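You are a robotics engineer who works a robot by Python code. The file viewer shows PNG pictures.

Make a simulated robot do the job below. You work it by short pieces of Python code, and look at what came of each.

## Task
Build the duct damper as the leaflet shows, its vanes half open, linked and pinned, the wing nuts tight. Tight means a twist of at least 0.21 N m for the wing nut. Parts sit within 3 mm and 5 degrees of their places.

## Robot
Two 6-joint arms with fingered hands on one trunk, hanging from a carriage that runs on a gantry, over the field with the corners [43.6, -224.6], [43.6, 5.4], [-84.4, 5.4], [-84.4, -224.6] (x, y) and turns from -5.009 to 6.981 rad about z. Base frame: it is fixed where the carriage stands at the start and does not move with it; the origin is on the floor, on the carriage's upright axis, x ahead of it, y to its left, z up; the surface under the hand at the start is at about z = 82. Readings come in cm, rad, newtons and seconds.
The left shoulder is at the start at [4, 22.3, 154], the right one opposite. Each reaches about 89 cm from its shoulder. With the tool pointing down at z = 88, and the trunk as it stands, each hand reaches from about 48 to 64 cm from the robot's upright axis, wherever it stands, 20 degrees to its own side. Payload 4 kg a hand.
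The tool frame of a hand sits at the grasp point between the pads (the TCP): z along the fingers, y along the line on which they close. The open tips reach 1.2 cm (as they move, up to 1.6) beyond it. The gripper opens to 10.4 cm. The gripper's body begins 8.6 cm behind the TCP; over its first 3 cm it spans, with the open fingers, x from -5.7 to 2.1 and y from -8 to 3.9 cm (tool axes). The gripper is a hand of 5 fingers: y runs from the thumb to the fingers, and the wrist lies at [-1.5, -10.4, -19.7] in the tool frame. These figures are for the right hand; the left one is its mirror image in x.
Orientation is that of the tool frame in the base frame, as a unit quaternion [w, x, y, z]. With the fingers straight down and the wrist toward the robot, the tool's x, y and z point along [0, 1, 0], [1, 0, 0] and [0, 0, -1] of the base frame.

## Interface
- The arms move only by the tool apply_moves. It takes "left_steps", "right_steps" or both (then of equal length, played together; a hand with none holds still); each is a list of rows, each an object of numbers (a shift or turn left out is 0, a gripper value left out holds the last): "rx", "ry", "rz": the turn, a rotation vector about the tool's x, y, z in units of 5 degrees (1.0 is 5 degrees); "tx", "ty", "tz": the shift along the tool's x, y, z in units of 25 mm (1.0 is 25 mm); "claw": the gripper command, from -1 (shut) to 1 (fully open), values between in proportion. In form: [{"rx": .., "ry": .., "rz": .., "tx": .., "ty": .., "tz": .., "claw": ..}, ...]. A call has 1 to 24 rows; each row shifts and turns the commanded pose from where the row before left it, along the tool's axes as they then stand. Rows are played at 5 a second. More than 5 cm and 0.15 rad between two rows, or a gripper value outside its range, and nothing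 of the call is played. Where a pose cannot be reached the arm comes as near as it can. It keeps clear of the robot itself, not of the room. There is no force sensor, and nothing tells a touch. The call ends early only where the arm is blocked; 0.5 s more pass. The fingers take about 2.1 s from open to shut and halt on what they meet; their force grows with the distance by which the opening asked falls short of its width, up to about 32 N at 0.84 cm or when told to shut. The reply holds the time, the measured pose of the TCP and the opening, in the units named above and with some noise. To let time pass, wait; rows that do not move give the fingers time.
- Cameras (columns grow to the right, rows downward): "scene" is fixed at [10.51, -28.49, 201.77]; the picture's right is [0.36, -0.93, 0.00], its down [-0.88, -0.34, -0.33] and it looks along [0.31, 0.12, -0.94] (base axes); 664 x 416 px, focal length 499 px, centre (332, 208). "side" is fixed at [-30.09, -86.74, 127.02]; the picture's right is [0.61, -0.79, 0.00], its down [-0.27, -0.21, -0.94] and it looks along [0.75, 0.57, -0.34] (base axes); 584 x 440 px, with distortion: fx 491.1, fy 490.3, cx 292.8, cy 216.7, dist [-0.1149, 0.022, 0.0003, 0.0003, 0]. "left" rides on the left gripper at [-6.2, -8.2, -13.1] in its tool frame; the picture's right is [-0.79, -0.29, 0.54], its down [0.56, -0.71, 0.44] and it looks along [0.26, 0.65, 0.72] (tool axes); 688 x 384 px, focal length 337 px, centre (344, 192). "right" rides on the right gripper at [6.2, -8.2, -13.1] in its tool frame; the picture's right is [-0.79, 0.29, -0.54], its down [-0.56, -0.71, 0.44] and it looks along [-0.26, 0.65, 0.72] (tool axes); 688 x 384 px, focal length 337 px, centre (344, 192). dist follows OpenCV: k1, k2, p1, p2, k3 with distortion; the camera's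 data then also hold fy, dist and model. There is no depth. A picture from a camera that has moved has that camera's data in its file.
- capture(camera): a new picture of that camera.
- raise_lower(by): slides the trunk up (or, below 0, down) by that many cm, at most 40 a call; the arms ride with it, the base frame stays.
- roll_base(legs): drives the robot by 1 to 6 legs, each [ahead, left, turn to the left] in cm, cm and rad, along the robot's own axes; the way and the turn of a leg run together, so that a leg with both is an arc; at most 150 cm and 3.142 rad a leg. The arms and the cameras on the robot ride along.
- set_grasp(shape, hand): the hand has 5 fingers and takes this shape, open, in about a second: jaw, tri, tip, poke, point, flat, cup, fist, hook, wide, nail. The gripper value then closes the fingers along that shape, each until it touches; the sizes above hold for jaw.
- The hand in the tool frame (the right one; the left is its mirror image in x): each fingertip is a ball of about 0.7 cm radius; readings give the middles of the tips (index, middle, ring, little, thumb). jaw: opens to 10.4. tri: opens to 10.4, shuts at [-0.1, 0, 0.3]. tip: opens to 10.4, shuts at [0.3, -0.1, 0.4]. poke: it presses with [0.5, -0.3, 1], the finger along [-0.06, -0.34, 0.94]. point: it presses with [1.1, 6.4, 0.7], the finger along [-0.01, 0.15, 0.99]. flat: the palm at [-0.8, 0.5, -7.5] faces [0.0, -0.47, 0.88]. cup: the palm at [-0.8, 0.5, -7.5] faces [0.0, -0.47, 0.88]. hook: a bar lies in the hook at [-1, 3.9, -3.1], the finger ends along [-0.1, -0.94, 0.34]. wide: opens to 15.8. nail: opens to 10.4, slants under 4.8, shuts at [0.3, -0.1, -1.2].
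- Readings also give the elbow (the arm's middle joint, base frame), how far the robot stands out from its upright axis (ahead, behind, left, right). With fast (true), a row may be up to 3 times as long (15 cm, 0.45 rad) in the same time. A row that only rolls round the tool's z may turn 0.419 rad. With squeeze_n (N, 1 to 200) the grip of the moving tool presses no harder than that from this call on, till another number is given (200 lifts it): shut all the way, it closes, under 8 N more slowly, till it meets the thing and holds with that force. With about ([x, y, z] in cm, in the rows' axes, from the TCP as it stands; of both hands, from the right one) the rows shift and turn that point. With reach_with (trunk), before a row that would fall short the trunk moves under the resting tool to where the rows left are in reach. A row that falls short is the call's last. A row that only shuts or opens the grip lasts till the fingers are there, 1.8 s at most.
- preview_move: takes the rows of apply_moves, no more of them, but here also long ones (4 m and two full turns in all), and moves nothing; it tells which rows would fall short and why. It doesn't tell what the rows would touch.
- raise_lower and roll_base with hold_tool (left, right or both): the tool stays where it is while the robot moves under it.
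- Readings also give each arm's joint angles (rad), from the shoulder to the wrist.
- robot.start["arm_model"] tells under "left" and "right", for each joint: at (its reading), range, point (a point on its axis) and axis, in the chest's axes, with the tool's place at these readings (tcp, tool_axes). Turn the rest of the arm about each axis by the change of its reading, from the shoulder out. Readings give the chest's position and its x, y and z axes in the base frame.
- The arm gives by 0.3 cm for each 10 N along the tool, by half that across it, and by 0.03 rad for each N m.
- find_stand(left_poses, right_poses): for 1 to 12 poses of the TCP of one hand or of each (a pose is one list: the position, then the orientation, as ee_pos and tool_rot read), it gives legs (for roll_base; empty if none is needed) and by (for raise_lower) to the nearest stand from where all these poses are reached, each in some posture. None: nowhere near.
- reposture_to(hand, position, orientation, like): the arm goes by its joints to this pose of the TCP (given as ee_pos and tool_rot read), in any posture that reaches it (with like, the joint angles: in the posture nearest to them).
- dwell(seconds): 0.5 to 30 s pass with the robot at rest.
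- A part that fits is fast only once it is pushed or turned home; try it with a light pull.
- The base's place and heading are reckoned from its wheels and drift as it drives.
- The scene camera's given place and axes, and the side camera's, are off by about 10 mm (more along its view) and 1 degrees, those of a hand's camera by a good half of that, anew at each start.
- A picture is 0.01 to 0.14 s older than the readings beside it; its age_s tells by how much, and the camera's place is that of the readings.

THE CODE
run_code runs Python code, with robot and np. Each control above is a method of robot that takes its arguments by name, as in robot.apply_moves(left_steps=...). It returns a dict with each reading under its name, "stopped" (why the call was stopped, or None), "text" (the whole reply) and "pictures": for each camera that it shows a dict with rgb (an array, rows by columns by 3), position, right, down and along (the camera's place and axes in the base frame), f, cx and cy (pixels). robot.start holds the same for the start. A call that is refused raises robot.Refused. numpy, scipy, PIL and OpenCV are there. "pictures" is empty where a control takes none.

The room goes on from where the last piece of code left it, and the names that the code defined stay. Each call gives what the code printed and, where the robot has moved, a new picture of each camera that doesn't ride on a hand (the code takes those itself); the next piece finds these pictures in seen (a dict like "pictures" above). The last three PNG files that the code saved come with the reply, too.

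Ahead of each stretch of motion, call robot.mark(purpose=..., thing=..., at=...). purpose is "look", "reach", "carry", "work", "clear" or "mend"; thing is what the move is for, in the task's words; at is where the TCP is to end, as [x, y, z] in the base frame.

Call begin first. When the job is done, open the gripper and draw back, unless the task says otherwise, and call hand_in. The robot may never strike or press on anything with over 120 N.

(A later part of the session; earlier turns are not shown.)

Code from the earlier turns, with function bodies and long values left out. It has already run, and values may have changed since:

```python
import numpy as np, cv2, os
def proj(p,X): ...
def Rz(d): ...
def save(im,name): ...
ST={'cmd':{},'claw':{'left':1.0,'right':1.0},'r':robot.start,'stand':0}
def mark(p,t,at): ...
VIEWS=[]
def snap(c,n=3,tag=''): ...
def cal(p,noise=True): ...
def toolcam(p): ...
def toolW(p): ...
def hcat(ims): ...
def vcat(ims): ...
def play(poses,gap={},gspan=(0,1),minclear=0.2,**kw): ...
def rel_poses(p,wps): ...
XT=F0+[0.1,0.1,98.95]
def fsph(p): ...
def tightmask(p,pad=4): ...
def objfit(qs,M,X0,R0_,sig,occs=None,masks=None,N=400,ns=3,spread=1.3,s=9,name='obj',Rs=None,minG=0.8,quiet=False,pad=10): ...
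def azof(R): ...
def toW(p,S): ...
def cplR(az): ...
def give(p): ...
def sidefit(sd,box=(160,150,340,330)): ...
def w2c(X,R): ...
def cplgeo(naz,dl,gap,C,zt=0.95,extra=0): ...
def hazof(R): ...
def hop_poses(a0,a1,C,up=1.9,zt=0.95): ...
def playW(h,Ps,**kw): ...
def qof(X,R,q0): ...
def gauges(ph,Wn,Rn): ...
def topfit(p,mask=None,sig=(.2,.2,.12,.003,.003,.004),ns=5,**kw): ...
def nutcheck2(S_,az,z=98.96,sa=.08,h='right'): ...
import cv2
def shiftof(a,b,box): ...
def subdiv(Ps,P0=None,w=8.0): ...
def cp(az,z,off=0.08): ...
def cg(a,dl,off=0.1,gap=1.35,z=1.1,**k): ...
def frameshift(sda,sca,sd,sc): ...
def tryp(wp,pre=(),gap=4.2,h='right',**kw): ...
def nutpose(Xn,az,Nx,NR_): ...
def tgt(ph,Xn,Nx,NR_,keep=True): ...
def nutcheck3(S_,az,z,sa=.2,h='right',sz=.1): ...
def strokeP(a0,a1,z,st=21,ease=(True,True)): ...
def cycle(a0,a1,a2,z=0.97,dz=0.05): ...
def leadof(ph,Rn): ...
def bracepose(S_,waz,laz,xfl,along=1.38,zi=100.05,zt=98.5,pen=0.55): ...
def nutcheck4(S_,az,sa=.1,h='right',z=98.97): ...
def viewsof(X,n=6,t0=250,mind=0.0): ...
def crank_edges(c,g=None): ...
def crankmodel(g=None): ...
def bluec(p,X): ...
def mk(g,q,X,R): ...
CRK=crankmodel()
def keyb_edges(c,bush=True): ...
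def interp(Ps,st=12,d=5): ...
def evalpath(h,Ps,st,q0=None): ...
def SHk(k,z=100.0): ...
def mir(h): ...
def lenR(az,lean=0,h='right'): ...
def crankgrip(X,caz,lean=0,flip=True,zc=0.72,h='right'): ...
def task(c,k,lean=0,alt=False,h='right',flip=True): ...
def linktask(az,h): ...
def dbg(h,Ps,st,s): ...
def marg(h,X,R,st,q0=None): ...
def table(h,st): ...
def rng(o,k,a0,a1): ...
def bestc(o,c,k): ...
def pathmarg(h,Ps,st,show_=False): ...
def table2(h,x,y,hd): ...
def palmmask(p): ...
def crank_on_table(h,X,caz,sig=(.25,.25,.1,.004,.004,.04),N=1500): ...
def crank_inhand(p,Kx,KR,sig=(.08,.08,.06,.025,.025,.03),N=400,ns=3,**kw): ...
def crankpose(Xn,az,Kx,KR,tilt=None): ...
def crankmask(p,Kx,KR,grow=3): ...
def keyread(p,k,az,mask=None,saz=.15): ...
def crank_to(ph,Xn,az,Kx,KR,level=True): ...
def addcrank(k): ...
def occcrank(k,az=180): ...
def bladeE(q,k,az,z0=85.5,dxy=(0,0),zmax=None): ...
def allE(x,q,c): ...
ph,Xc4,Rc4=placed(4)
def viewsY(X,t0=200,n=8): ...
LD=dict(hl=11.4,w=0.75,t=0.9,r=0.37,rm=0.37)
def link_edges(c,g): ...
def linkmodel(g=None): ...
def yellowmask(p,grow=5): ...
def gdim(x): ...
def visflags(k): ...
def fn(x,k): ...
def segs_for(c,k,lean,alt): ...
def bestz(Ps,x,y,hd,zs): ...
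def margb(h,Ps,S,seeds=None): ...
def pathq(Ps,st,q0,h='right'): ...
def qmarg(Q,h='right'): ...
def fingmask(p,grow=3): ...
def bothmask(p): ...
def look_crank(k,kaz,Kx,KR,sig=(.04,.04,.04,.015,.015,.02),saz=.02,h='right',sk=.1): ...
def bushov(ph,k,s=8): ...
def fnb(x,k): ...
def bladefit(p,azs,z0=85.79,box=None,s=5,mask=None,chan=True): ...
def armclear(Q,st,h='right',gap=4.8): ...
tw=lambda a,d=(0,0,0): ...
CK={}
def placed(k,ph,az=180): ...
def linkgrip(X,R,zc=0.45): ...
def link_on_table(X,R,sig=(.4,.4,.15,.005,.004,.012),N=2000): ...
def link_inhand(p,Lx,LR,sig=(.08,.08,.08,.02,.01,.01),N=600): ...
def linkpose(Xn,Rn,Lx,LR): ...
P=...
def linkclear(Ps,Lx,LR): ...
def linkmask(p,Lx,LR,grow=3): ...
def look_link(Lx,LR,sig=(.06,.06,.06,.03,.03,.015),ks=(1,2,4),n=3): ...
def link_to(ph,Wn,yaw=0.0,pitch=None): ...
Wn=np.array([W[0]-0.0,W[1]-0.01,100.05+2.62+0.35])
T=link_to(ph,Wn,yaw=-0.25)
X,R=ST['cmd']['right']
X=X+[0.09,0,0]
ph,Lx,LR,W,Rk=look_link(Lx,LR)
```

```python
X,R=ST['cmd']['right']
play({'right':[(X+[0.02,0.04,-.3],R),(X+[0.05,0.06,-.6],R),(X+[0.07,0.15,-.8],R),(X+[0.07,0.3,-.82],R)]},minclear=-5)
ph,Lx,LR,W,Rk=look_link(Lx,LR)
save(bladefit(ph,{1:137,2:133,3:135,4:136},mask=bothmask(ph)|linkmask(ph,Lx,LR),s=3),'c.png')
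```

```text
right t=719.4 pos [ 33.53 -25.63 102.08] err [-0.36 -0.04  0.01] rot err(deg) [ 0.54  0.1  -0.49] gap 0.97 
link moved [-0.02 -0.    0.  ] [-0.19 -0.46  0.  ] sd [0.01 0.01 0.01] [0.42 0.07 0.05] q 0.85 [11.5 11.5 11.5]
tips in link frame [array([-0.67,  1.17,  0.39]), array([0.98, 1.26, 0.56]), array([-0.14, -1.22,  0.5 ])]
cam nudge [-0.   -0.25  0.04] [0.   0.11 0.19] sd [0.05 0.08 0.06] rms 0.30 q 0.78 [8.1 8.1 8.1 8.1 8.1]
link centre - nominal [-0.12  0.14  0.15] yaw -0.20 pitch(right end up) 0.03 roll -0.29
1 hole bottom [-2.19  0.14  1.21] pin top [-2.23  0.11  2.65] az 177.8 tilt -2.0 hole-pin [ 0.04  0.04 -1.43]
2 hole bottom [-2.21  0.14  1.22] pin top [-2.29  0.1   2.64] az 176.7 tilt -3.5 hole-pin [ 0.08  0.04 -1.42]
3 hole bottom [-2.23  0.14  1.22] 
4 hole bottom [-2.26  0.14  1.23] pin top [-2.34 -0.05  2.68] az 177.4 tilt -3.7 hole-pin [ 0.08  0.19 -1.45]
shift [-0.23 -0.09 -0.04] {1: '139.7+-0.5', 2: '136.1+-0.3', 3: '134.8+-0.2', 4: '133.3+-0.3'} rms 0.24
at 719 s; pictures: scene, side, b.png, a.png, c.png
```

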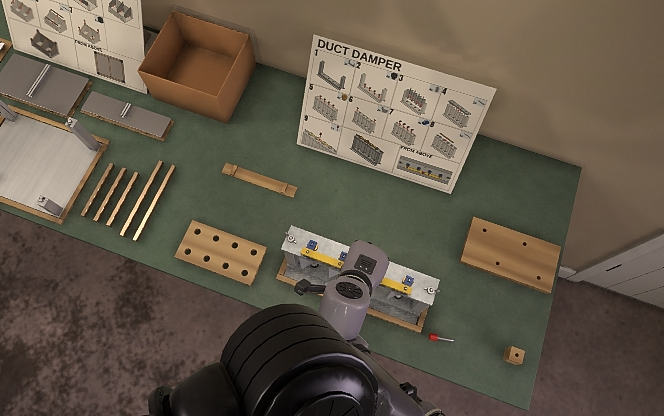

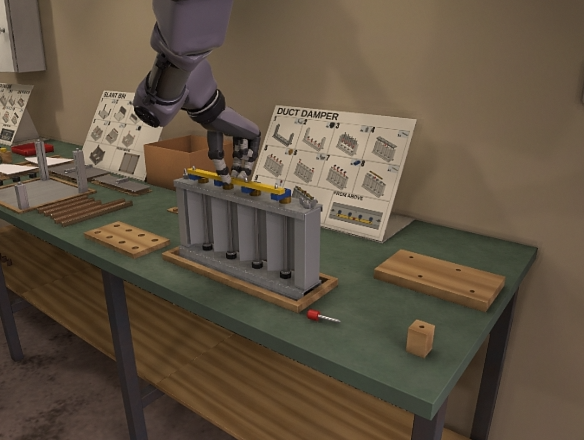

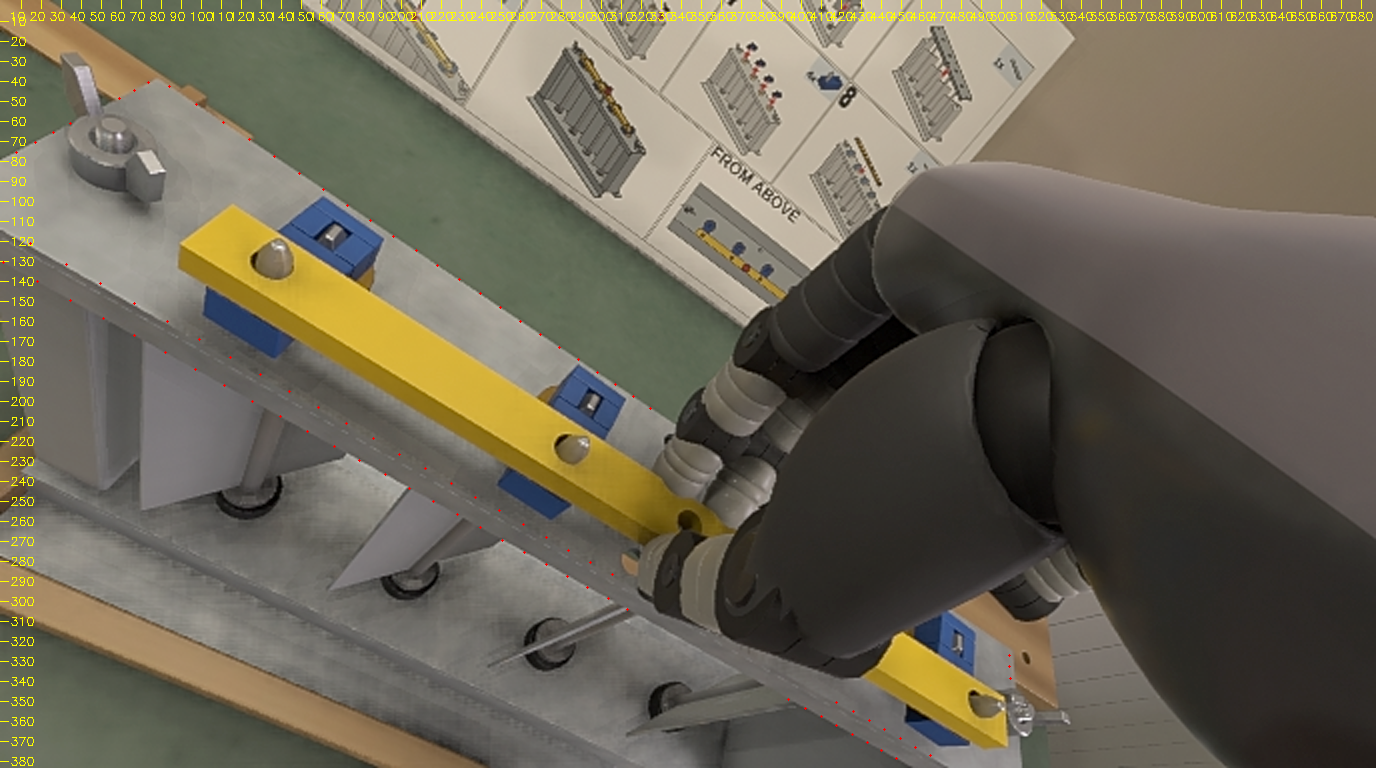

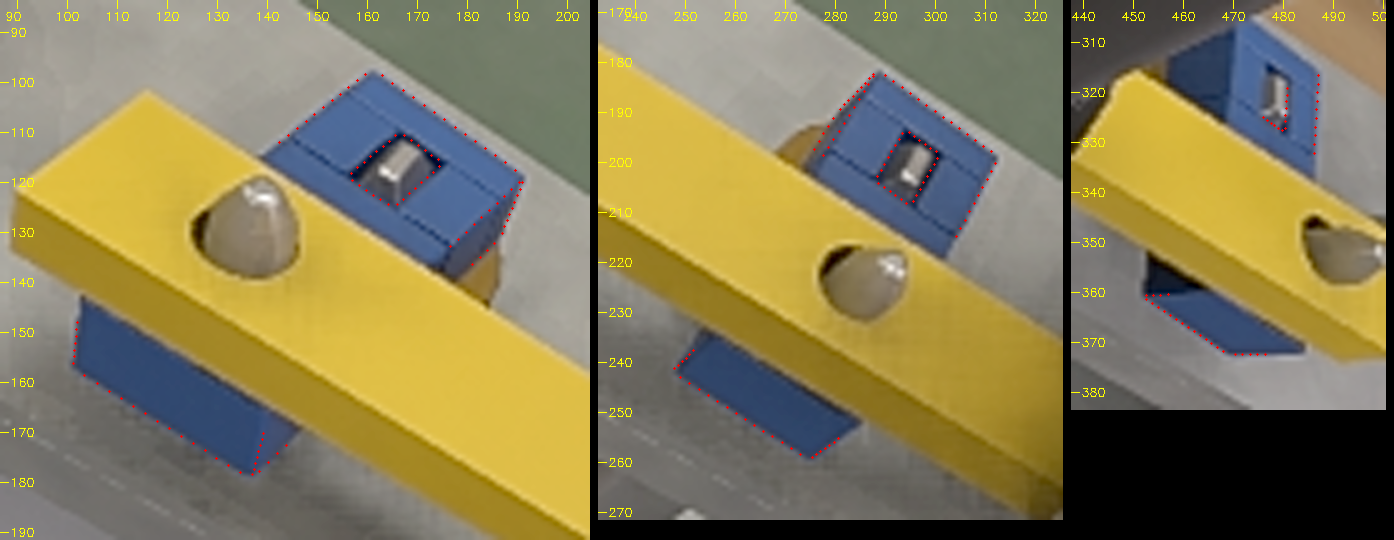

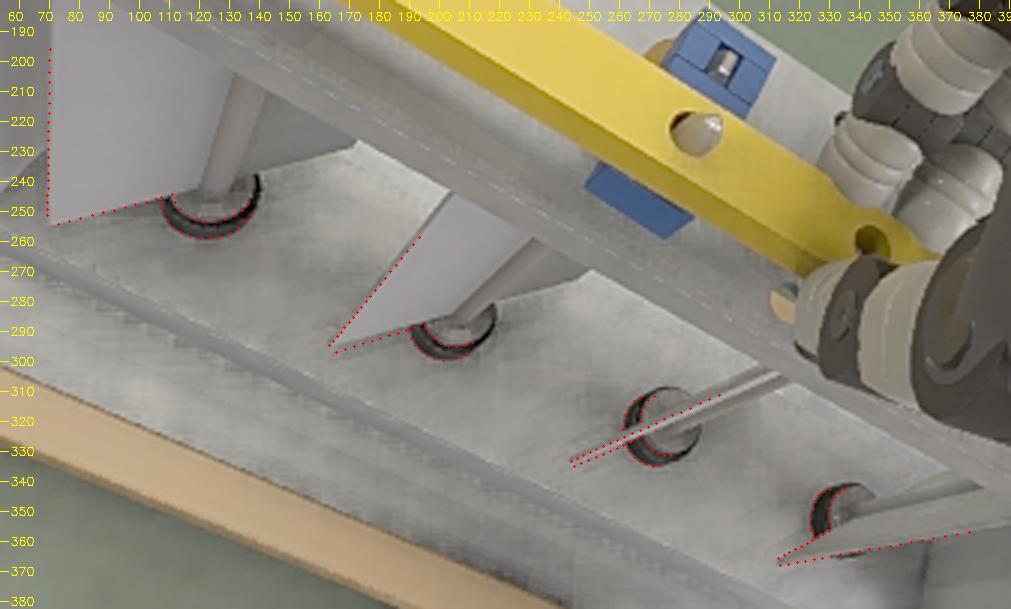

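```python
p0=[p for p in VIEWS if 715<p['t']<716.2][-1]
im0=bladefit(p0,{1:143,2:133,3:135,4:136},mask=bothmask(p0)|linkmask(p0,Lx,LR),s=3)
X,R=ST['cmd']['right'];mark('work','yellow link',X+[0,0.14,0])
play({'right':[(X+[0.0,0.14,0],R)]},minclear=-5)
ph,Lx,LR,W,Rk=look_link(Lx,LR)
save(vcat([im0,bladefit(ph,{1:136,2:133,3:135,4:135},mask=bothmask(ph)|linkmask(ph,Lx,LR),s=3)]),'c.png')
```

```text
shift [-0.16 -0.07 -0.11] {1: '143.3+-0.6', 2: '135.4+-0.3', 3: '134.1+-0.3', 4: '133.5+-0.3'} rms 0.31
right t=719.7 pos [ 33.56 -25.49 102.1 ] err [-0.33 -0.04  0.03] rot err(deg) [ 0.54 -0.06 -0.49] gap 0.97 
link moved [-0.01 -0.   -0.02] [-0.4   0.06  0.08] sd [0.01 0.01 0.01] [0.42 0.07 0.05] q 0.84 [11.4 11.4 11.4]
tips in link frame [array([-0.68,  1.18,  0.36]), array([0.97, 1.26, 0.53]), array([-0.15, -1.22,  0.49])]
cam nudge [-0.08 -0.16 -0.15] [ 0.15 -0.    0.18] sd [0.05 0.05 0.04] rms 0.31 q 0.77 [8.2 8.2 8.2 8.2 8.2]
link centre - nominal [-0.06  0.28  0.06] yaw -0.22 pitch(right end up) -0.18 roll 0.24
1 hole bottom [-2.12  0.28  1.16] pin top [-2.16  0.23  2.68] az 175.8 tilt -1.1 hole-pin [ 0.04  0.06 -1.52]
2 hole bottom [-2.15  0.28  1.14] pin top [-2.24  0.26  2.64] az 173.7 tilt -2.5 hole-pin [ 0.09  0.02 -1.5 ]
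3 hole bottom [-2.18  0.28  1.11] 
4 hole bottom [-2.21  0.28  1.09] pin top [-2.3   0.08  2.61] az 175.5 tilt -3.4 hole-pin [ 0.1   0.21 -1.52]
shift [-0.15 -0.02 -0.14] {1: '137.5+-0.5', 2: '133.6+-0.4', 3: '135.0+-0.2', 4: '133.5+-0.2'} rms 0.27
at 720 s; pictures: scene, side, b.png, a.png, c.png
```

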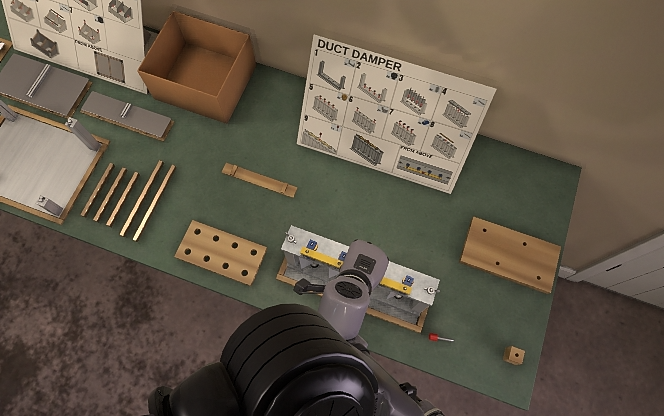

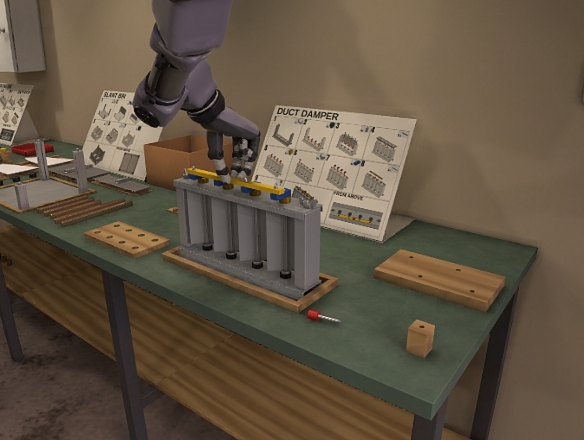

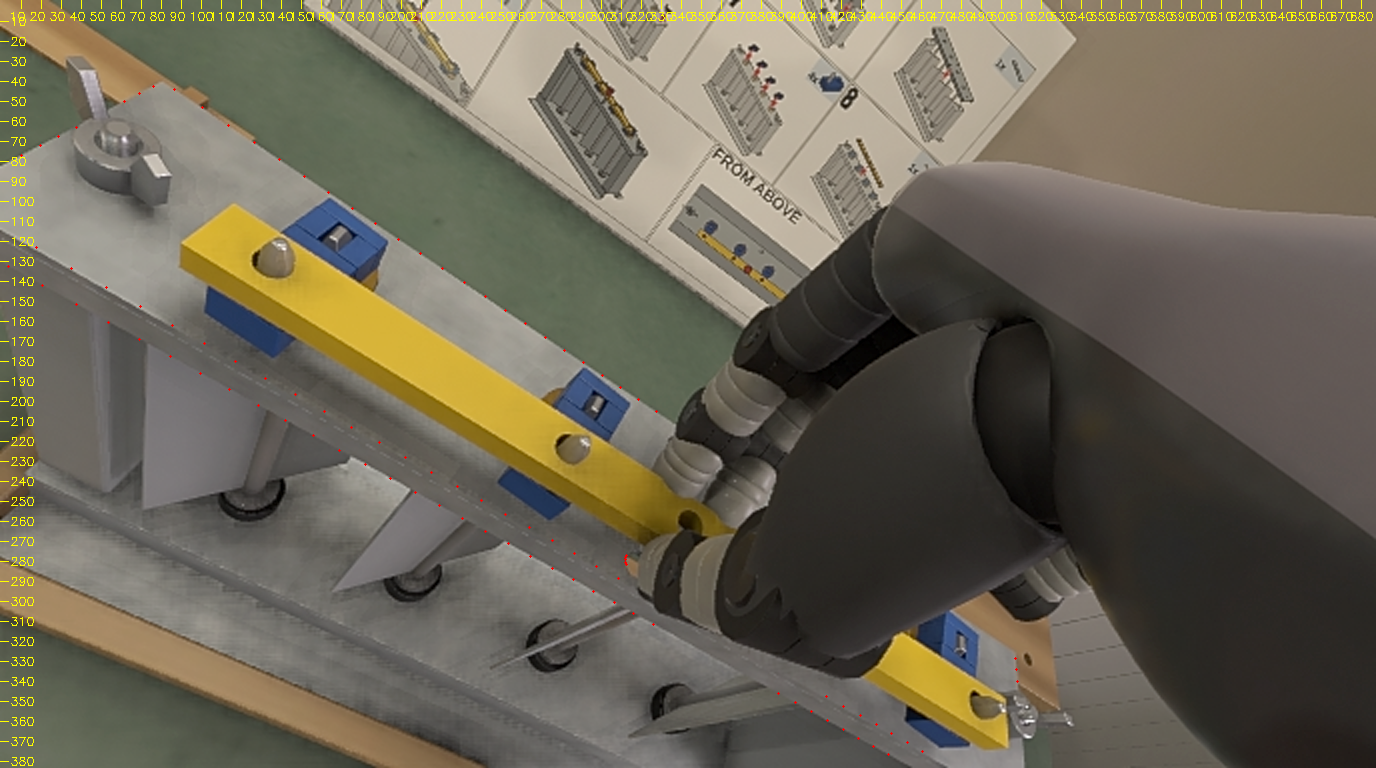

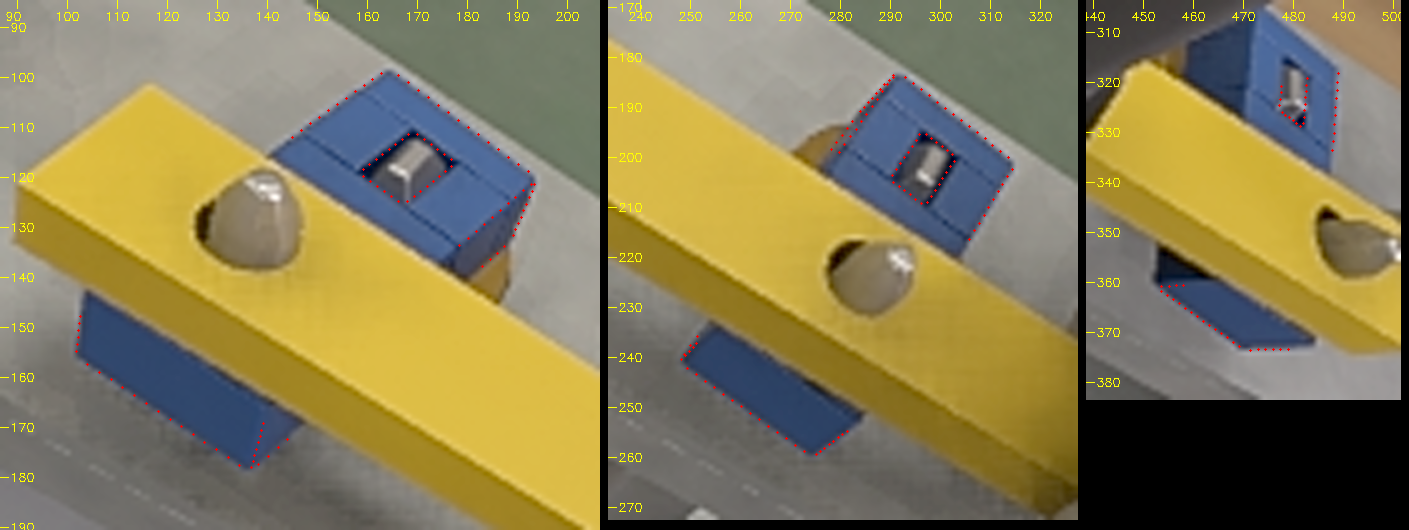

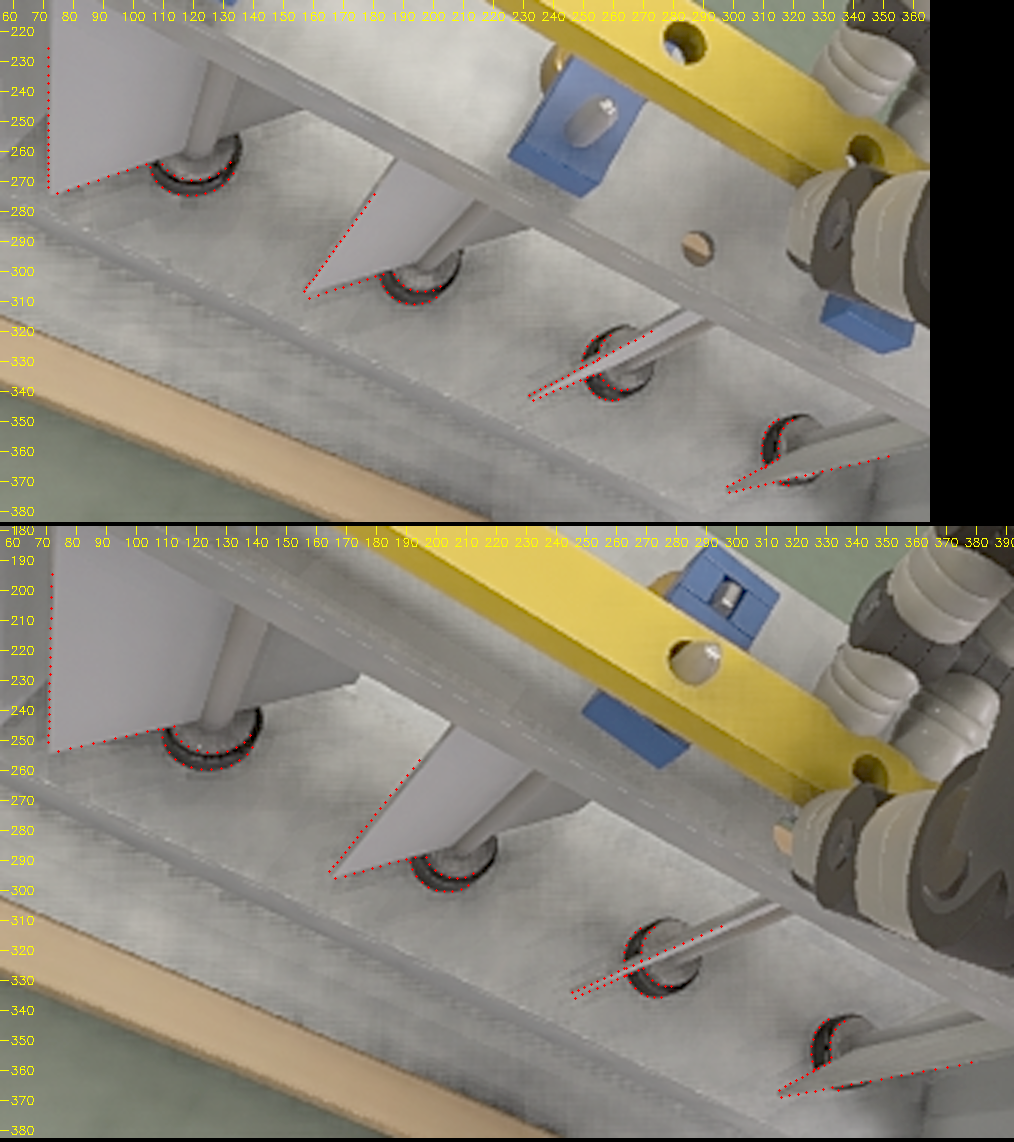

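```python
X,R=ST['cmd']['right'];mark('work','yellow link',X+[0.04,-0.3,-0.05])
play({'right':[(X+[0.0,0.07,0],R),(X+[0.01,0.07,0],R),(X+[0.02,-0.12,-0.02],R),(X+[0.04,-0.3,-0.05],R)]},minclear=-5)
ph,Lx,LR,W,Rk=look_link(Lx,LR)
save(bladefit(ph,{1:136,2:133,3:135,4:135},mask=bothmask(ph)|linkmask(ph,Lx,LR),s=3),'c.png')
```

```text
right t=720.8 pos [ 33.54 -25.81 102.14] err [-0.39 -0.06  0.12] rot err(deg) [ 0.62  0.02 -0.49] gap 0.97 
link moved [0.04 0.   0.01] [ 0.09 -0.16 -0.18] sd [0.01 0.01 0.01] [0.41 0.08 0.05] q 0.85 [11.5 11.5 11.5]
tips in link frame [array([-0.64,  1.17,  0.37]), array([1.01, 1.25, 0.54]), array([-0.12, -1.22,  0.5 ])]
cam nudge [-0.05 -0.04 -0.  ] [0.14 0.06 0.16] sd [0.05 0.05 0.04] rms 0.33 q 0.72 [8.4 8.4 8.4 8.4 8.3]
link centre - nominal [-0.03  0.13  0.05] yaw -0.07 pitch(right end up) -0.11 roll 0.05
1 hole bottom [-2.12  0.13  1.14] pin top [-2.18  0.25  2.65] az 173.6 tilt -1.6 hole-pin [ 0.06 -0.12 -1.5 ]
2 hole bottom [-2.13  0.13  1.13] pin top [-2.21  0.25  2.65] az 172.0 tilt -1.9 hole-pin [ 0.08 -0.13 -1.52]
3 hole bottom [-2.14  0.13  1.12] 
4 hole bottom [-2.15  0.13  1.1 ] pin top [-2.25  0.11  2.63] az 173.6 tilt -2.8 hole-pin [ 0.11  0.02 -1.53]
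shift [-0.17 -0.02 -0.13] {1: '134.2+-0.5', 2: '136.1+-0.3', 3: '134.6+-0.2', 4: '132.8+-0.3'} rms 0.24
at 721 s; pictures: scene, side, b.png, a.png, c.png
```

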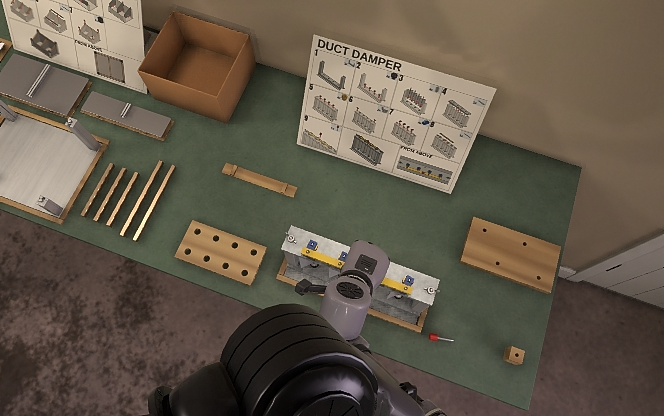

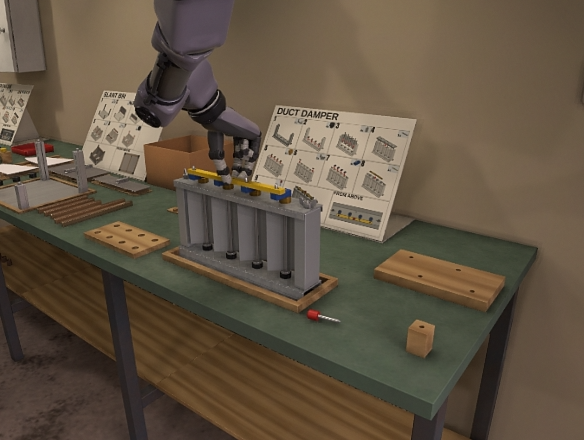

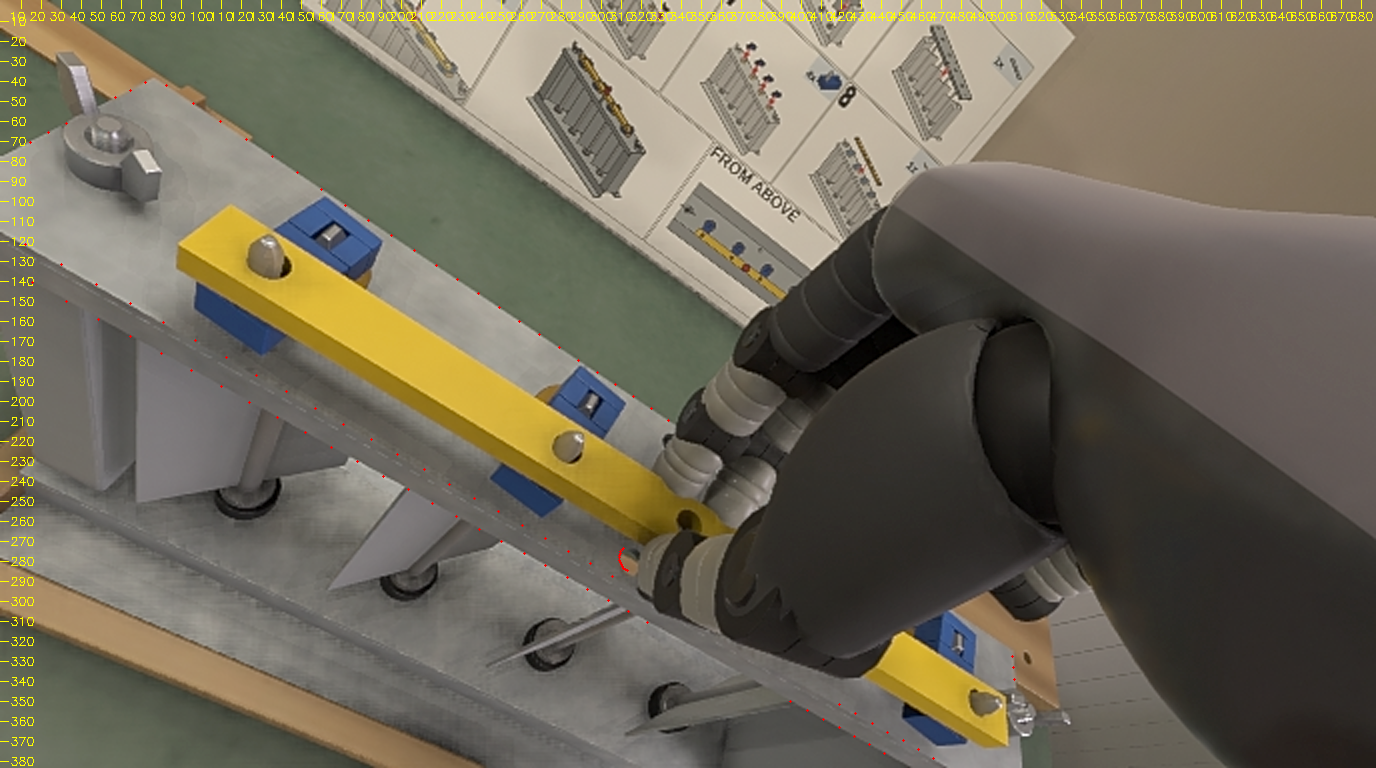

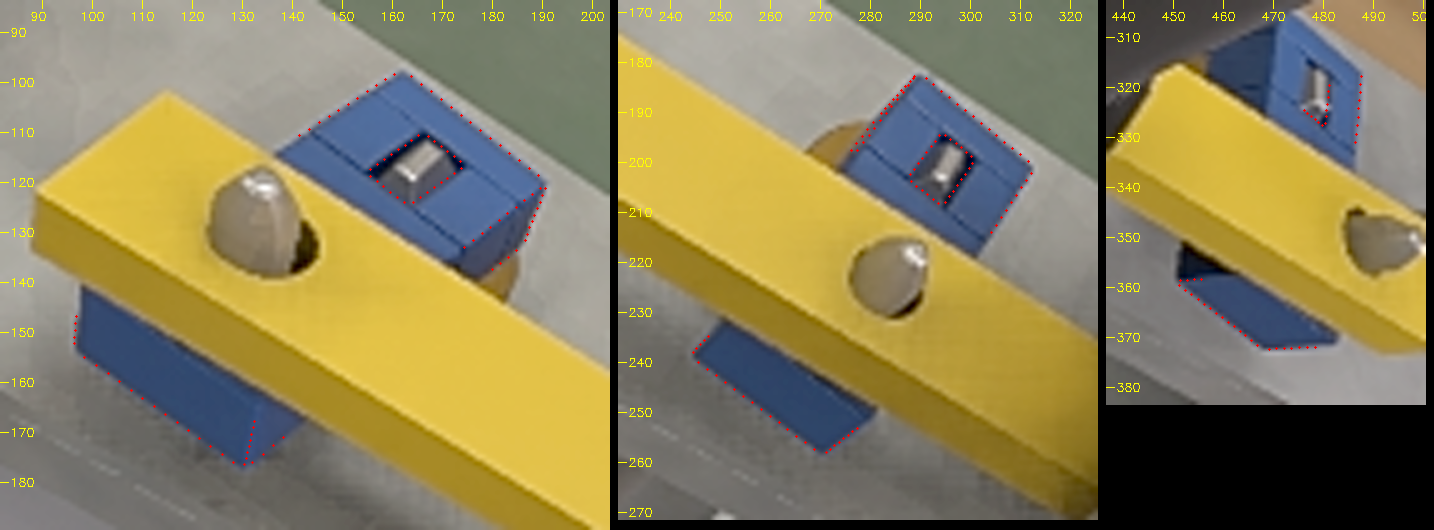

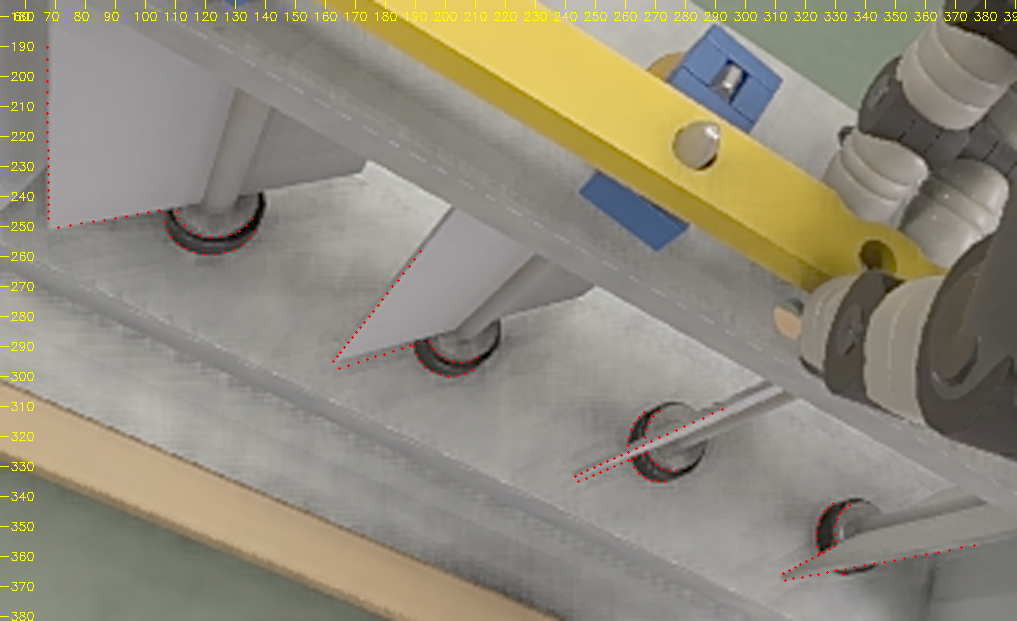

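```python
X,R=ST['cmd']['right']
play({'right':[(X+[0.0,-0.14,0],R),(X+[0.0,-0.25,0],R)]},minclear=-5)
ph,Lx,LR,W,Rk=look_link(Lx,LR)
save(bladefit(ph,{1:135,2:134,3:135,4:134},mask=bothmask(ph)|linkmask(ph,Lx,LR),s=3),'c.png')
```

```text
right t=721.5 pos [ 33.73 -25.95 101.99] err [-0.2   0.05 -0.03] rot err(deg) [ 0.54 -0.06 -0.49] gap 0.97 
link moved [ 0.02 -0.   -0.01] [-0.45  0.03 -0.13] sd [0.01 0.01 0.01] [0.42 0.08 0.05] q 0.83 [11.5 11.5 11.5]
tips in link frame [array([-0.62,  1.18,  0.35]), array([1.03, 1.26, 0.52]), array([-0.1 , -1.22,  0.49])]
cam nudge [ 0.04 -0.18 -0.12] [0.12 0.17 0.19] sd [0.04 0.05 0.04] rms 0.34 q 0.73 [8.3 8.3 8.3 8.3 8.1]
link centre - nominal [ 0.01 -0.03  0.04] yaw 0.01 pitch(right end up) 0.05 roll 0.41
1 hole bottom [-2.09 -0.03  1.1 ] pin top [-2.17  0.09  2.61] az 177.0 tilt -2.3 hole-pin [ 0.09 -0.12 -1.51]
2 hole bottom [-2.09 -0.03  1.11] pin top [-2.17  0.1   2.68] az 175.5 tilt -1.5 hole-pin [ 0.09 -0.13 -1.57]
3 hole bottom [-2.09 -0.03  1.11] 
4 hole bottom [-2.08 -0.03  1.12] pin top [-2.18  0.02  2.7 ] az 175.5 tilt -1.7 hole-pin [ 0.1  -0.05 -1.57]
shift [-0.16 -0.03 -0.17] {1: '133.6+-0.5', 2: '135.7+-0.3', 3: '134.3+-0.2', 4: '132.8+-0.3'} rms 0.29
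at 722 s; pictures: scene, side, b.png, a.png, c.png
```

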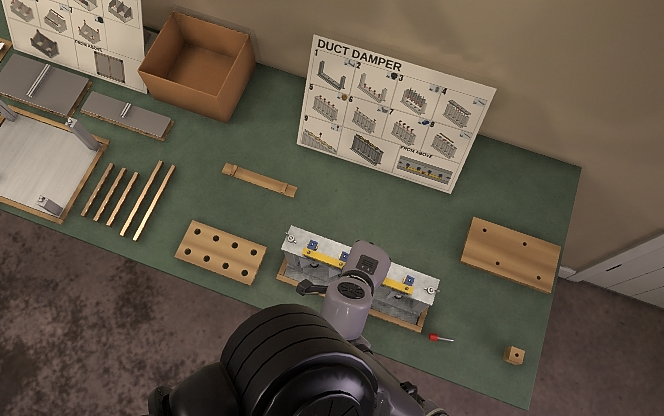

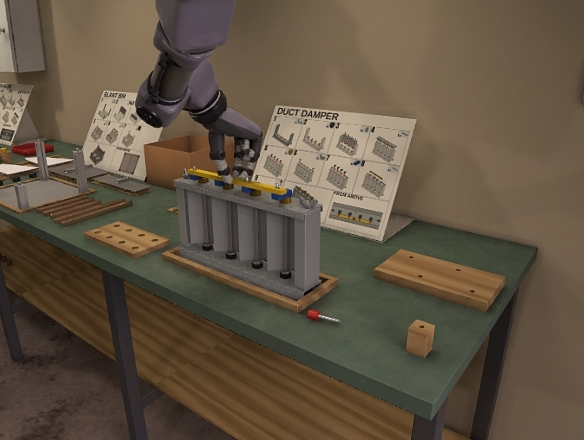

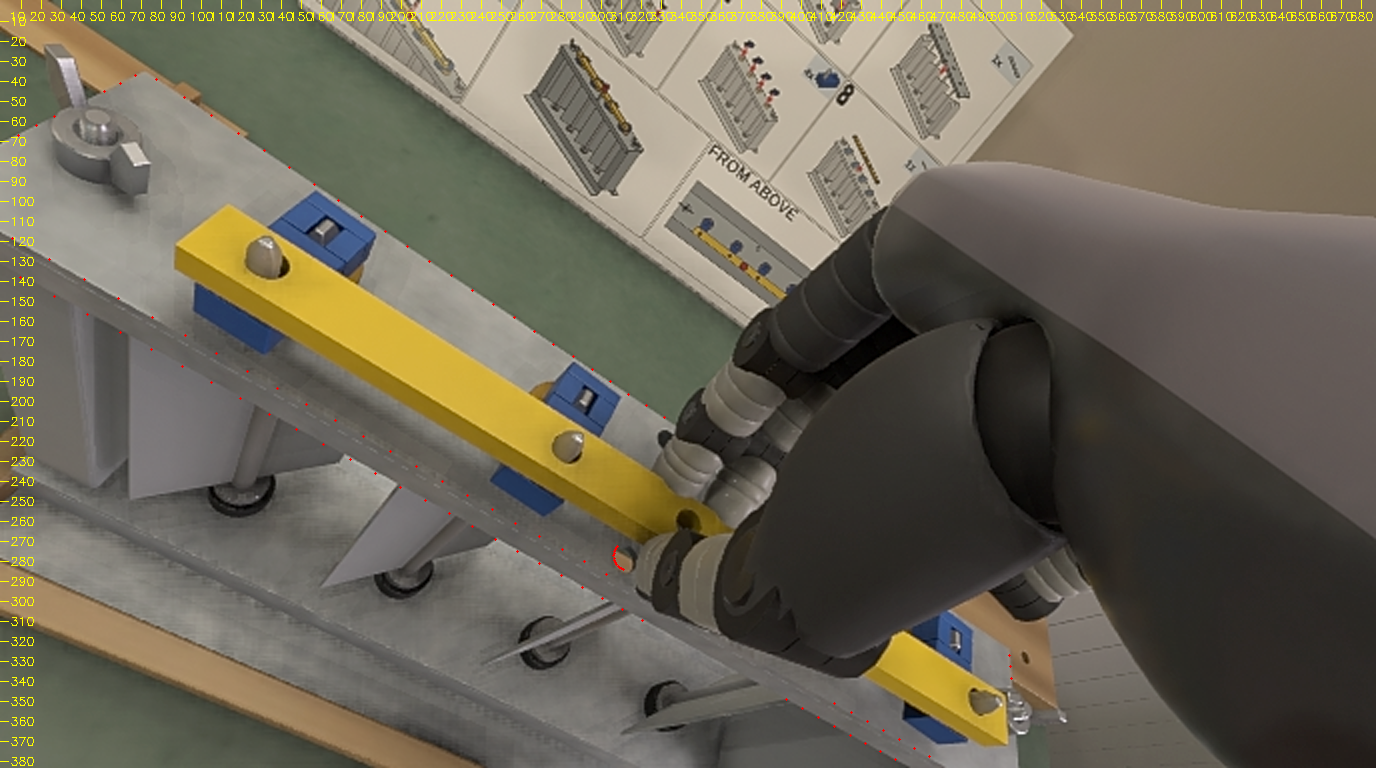

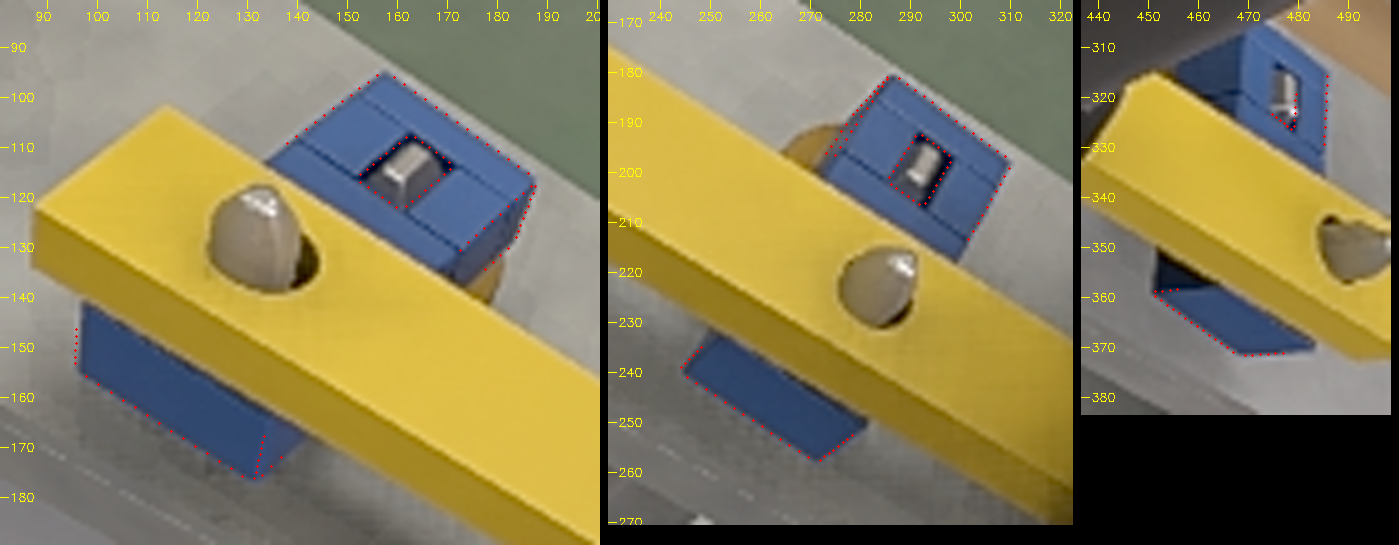

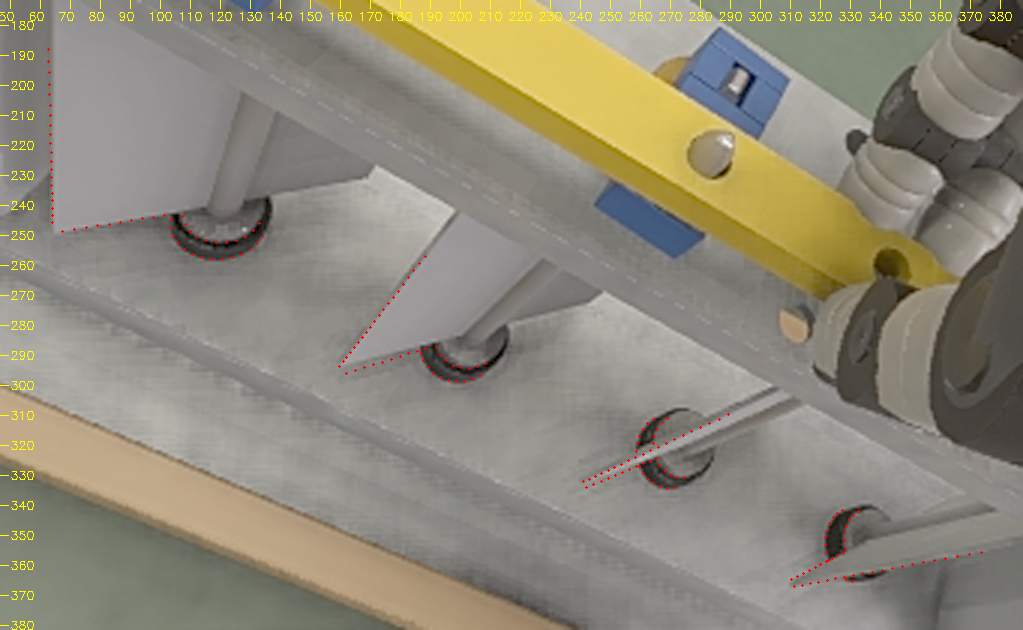

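```python
X,R=ST['cmd']['right']
play({'right':[(X+[0.0,-0.17,0],R)]},minclear=-5)
ph,Lx,LR,W,Rk=look_link(Lx,LR)
```

```text
right t=722.1 pos [ 33.67 -26.07 102.13] err [-0.26  0.1   0.11] rot err(deg) [ 0.54  0.1  -0.41] gap 0.96 
link moved [ 0.02 -0.02 -0.  ] [0.25 0.03 0.53] sd [0.01 0.01 0.01] [0.41 0.07 0.05] q 0.86 [11.5 11.5 11.5]
tips in link frame [array([-0.61,  1.19,  0.36]), array([1.04, 1.28, 0.52]), array([-0.09, -1.23,  0.46])]
cam nudge [ 0.04 -0.01 -0.1 ] [0.04 0.25 0.17] sd [0.04 0.04 0.04] rms 0.32 q 0.70 [8.7 8.7 8.7 8.7 8.7]
link centre - nominal [ 0.02 -0.21  0.05] yaw -0.50 pitch(right end up) 0.02 roll 0.07
1 hole bottom [-1.99 -0.21  1.11] pin top [-2.05 -0.12  2.63] az 182.5 tilt -0.9 hole-pin [ 0.06 -0.09 -1.52]
2 hole bottom [-2.05 -0.21  1.11] pin top [-2.13 -0.09  2.7 ] az 179.8 tilt -1.1 hole-pin [ 0.08 -0.11 -1.58]
3 hole bottom [-2.11 -0.21  1.12] 
4 hole bottom [-2.17 -0.21  1.12] pin top [-2.23 -0.04  2.7 ] az 176.5 tilt -2.0 hole-pin [ 0.06 -0.17 -1.58]
at 722 s; pictures: scene, side, b.png, a.png
```

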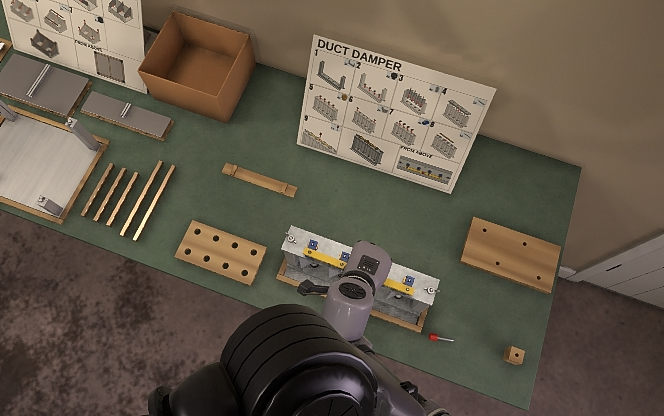

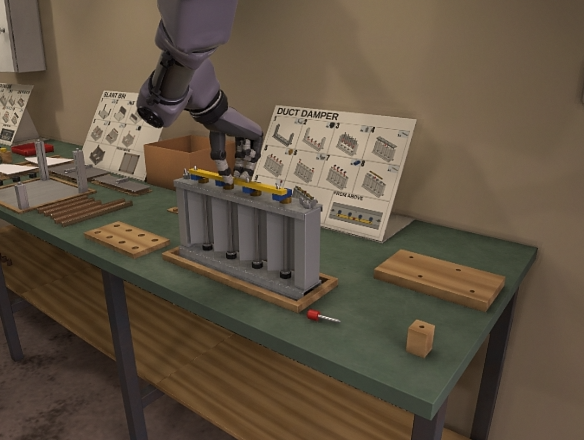

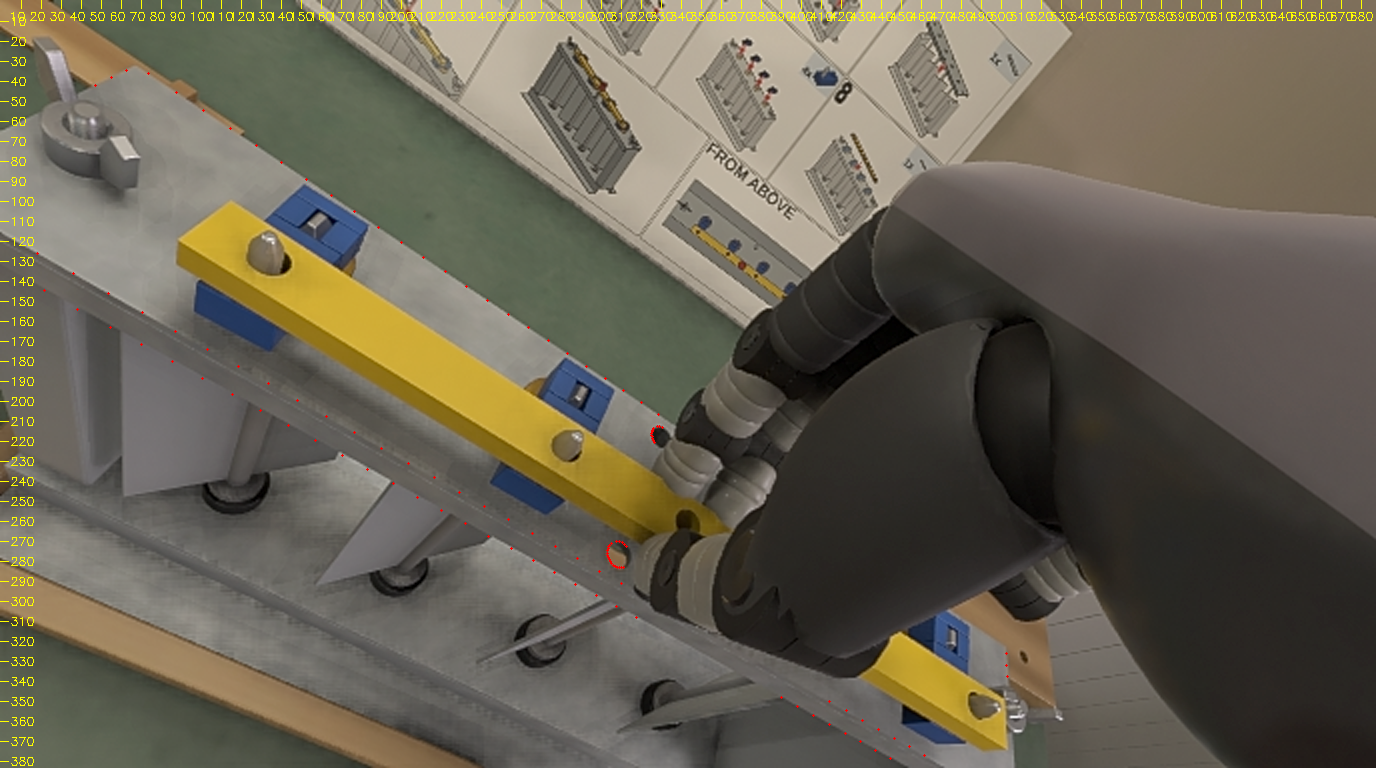

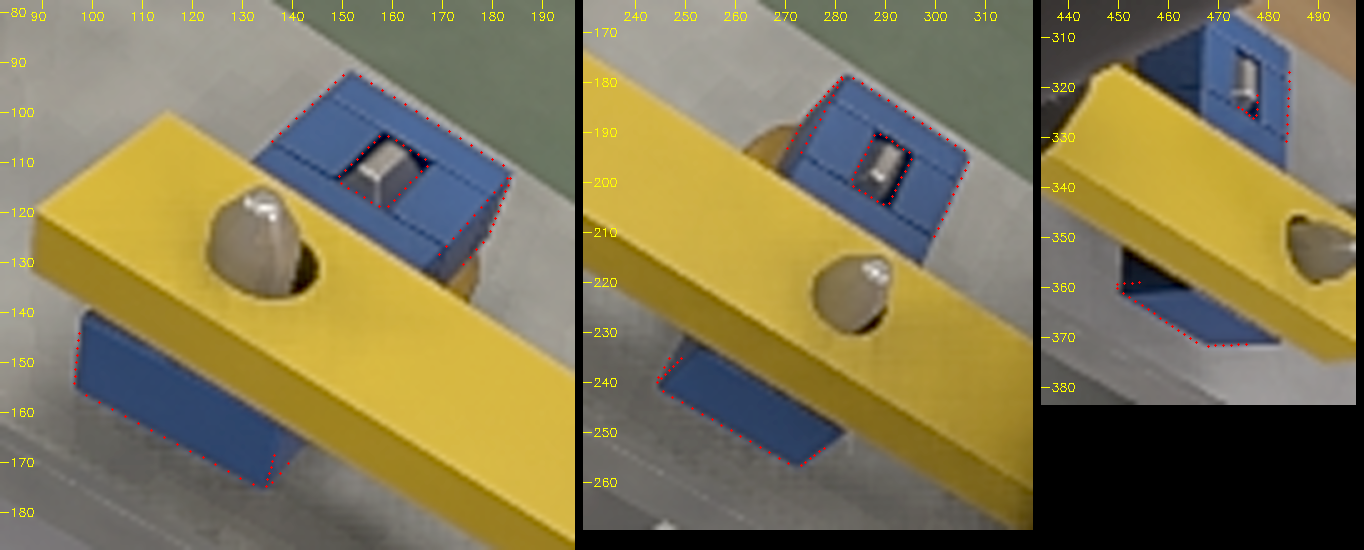

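```python
X,R=ST['cmd']['right']
play({'right':[(X+[-0.01,0.18,0],R),(X+[-0.02,0.31,0],R)]},minclear=-5)
ph,Lx,LR,W,Rk=look_link(Lx,LR)
save(bladefit(ph,{1:135,2:134,3:135,4:134},mask=bothmask(ph)|linkmask(ph,Lx,LR),s=3),'c.png')
```

```text
right t=723.0 pos [ 33.64 -25.91 102.09] err [-0.27 -0.05  0.07] rot err(deg) [ 0.46  0.02 -0.57] gap 0.96 
link moved [-0.03  0.01  0.01] [-0.24  0.07  0.22] sd [0.01 0.01 0.01] [0.41 0.07 0.05] q 0.83 [11.5 11.5 11.5]
tips in link frame [array([-0.65,  1.18,  0.36]), array([1.  , 1.28, 0.53]), array([-0.11, -1.24,  0.48])]
cam nudge [-0.06 -0.34 -0.05] [0.11 0.12 0.17] sd [0.05 0.05 0.04] rms 0.32 q 0.69 [8.  8.  8.  7.7 7.6]
link centre - nominal [-0.04 -0.07  0.01] yaw -0.74 pitch(right end up) -0.08 roll 0.56
1 hole bottom [-2.01 -0.07  1.1 ] pin top [-2.08 -0.09  2.63] az 181.8 tilt -1.1 hole-pin [ 0.07  0.02 -1.53]
2 hole bottom [-2.1  -0.07  1.09] pin top [-2.18 -0.11  2.67] az 179.7 tilt -1.9 hole-pin [ 0.09  0.03 -1.59]
3 hole bottom [-2.19 -0.07  1.08] 
4 hole bottom [-2.28 -0.07  1.06] pin top [-2.32 -0.09  2.67] az 178.5 tilt -2.5 hole-pin [ 0.04  0.01 -1.61]
shift [-0.11 -0.04 -0.19] {1: '133.8+-0.5', 2: '135.9+-0.3', 3: '134.7+-0.2', 4: '133.6+-0.3'} rms 0.29
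at 723 s; pictures: scene, side, b.png, a.png, c.png
```

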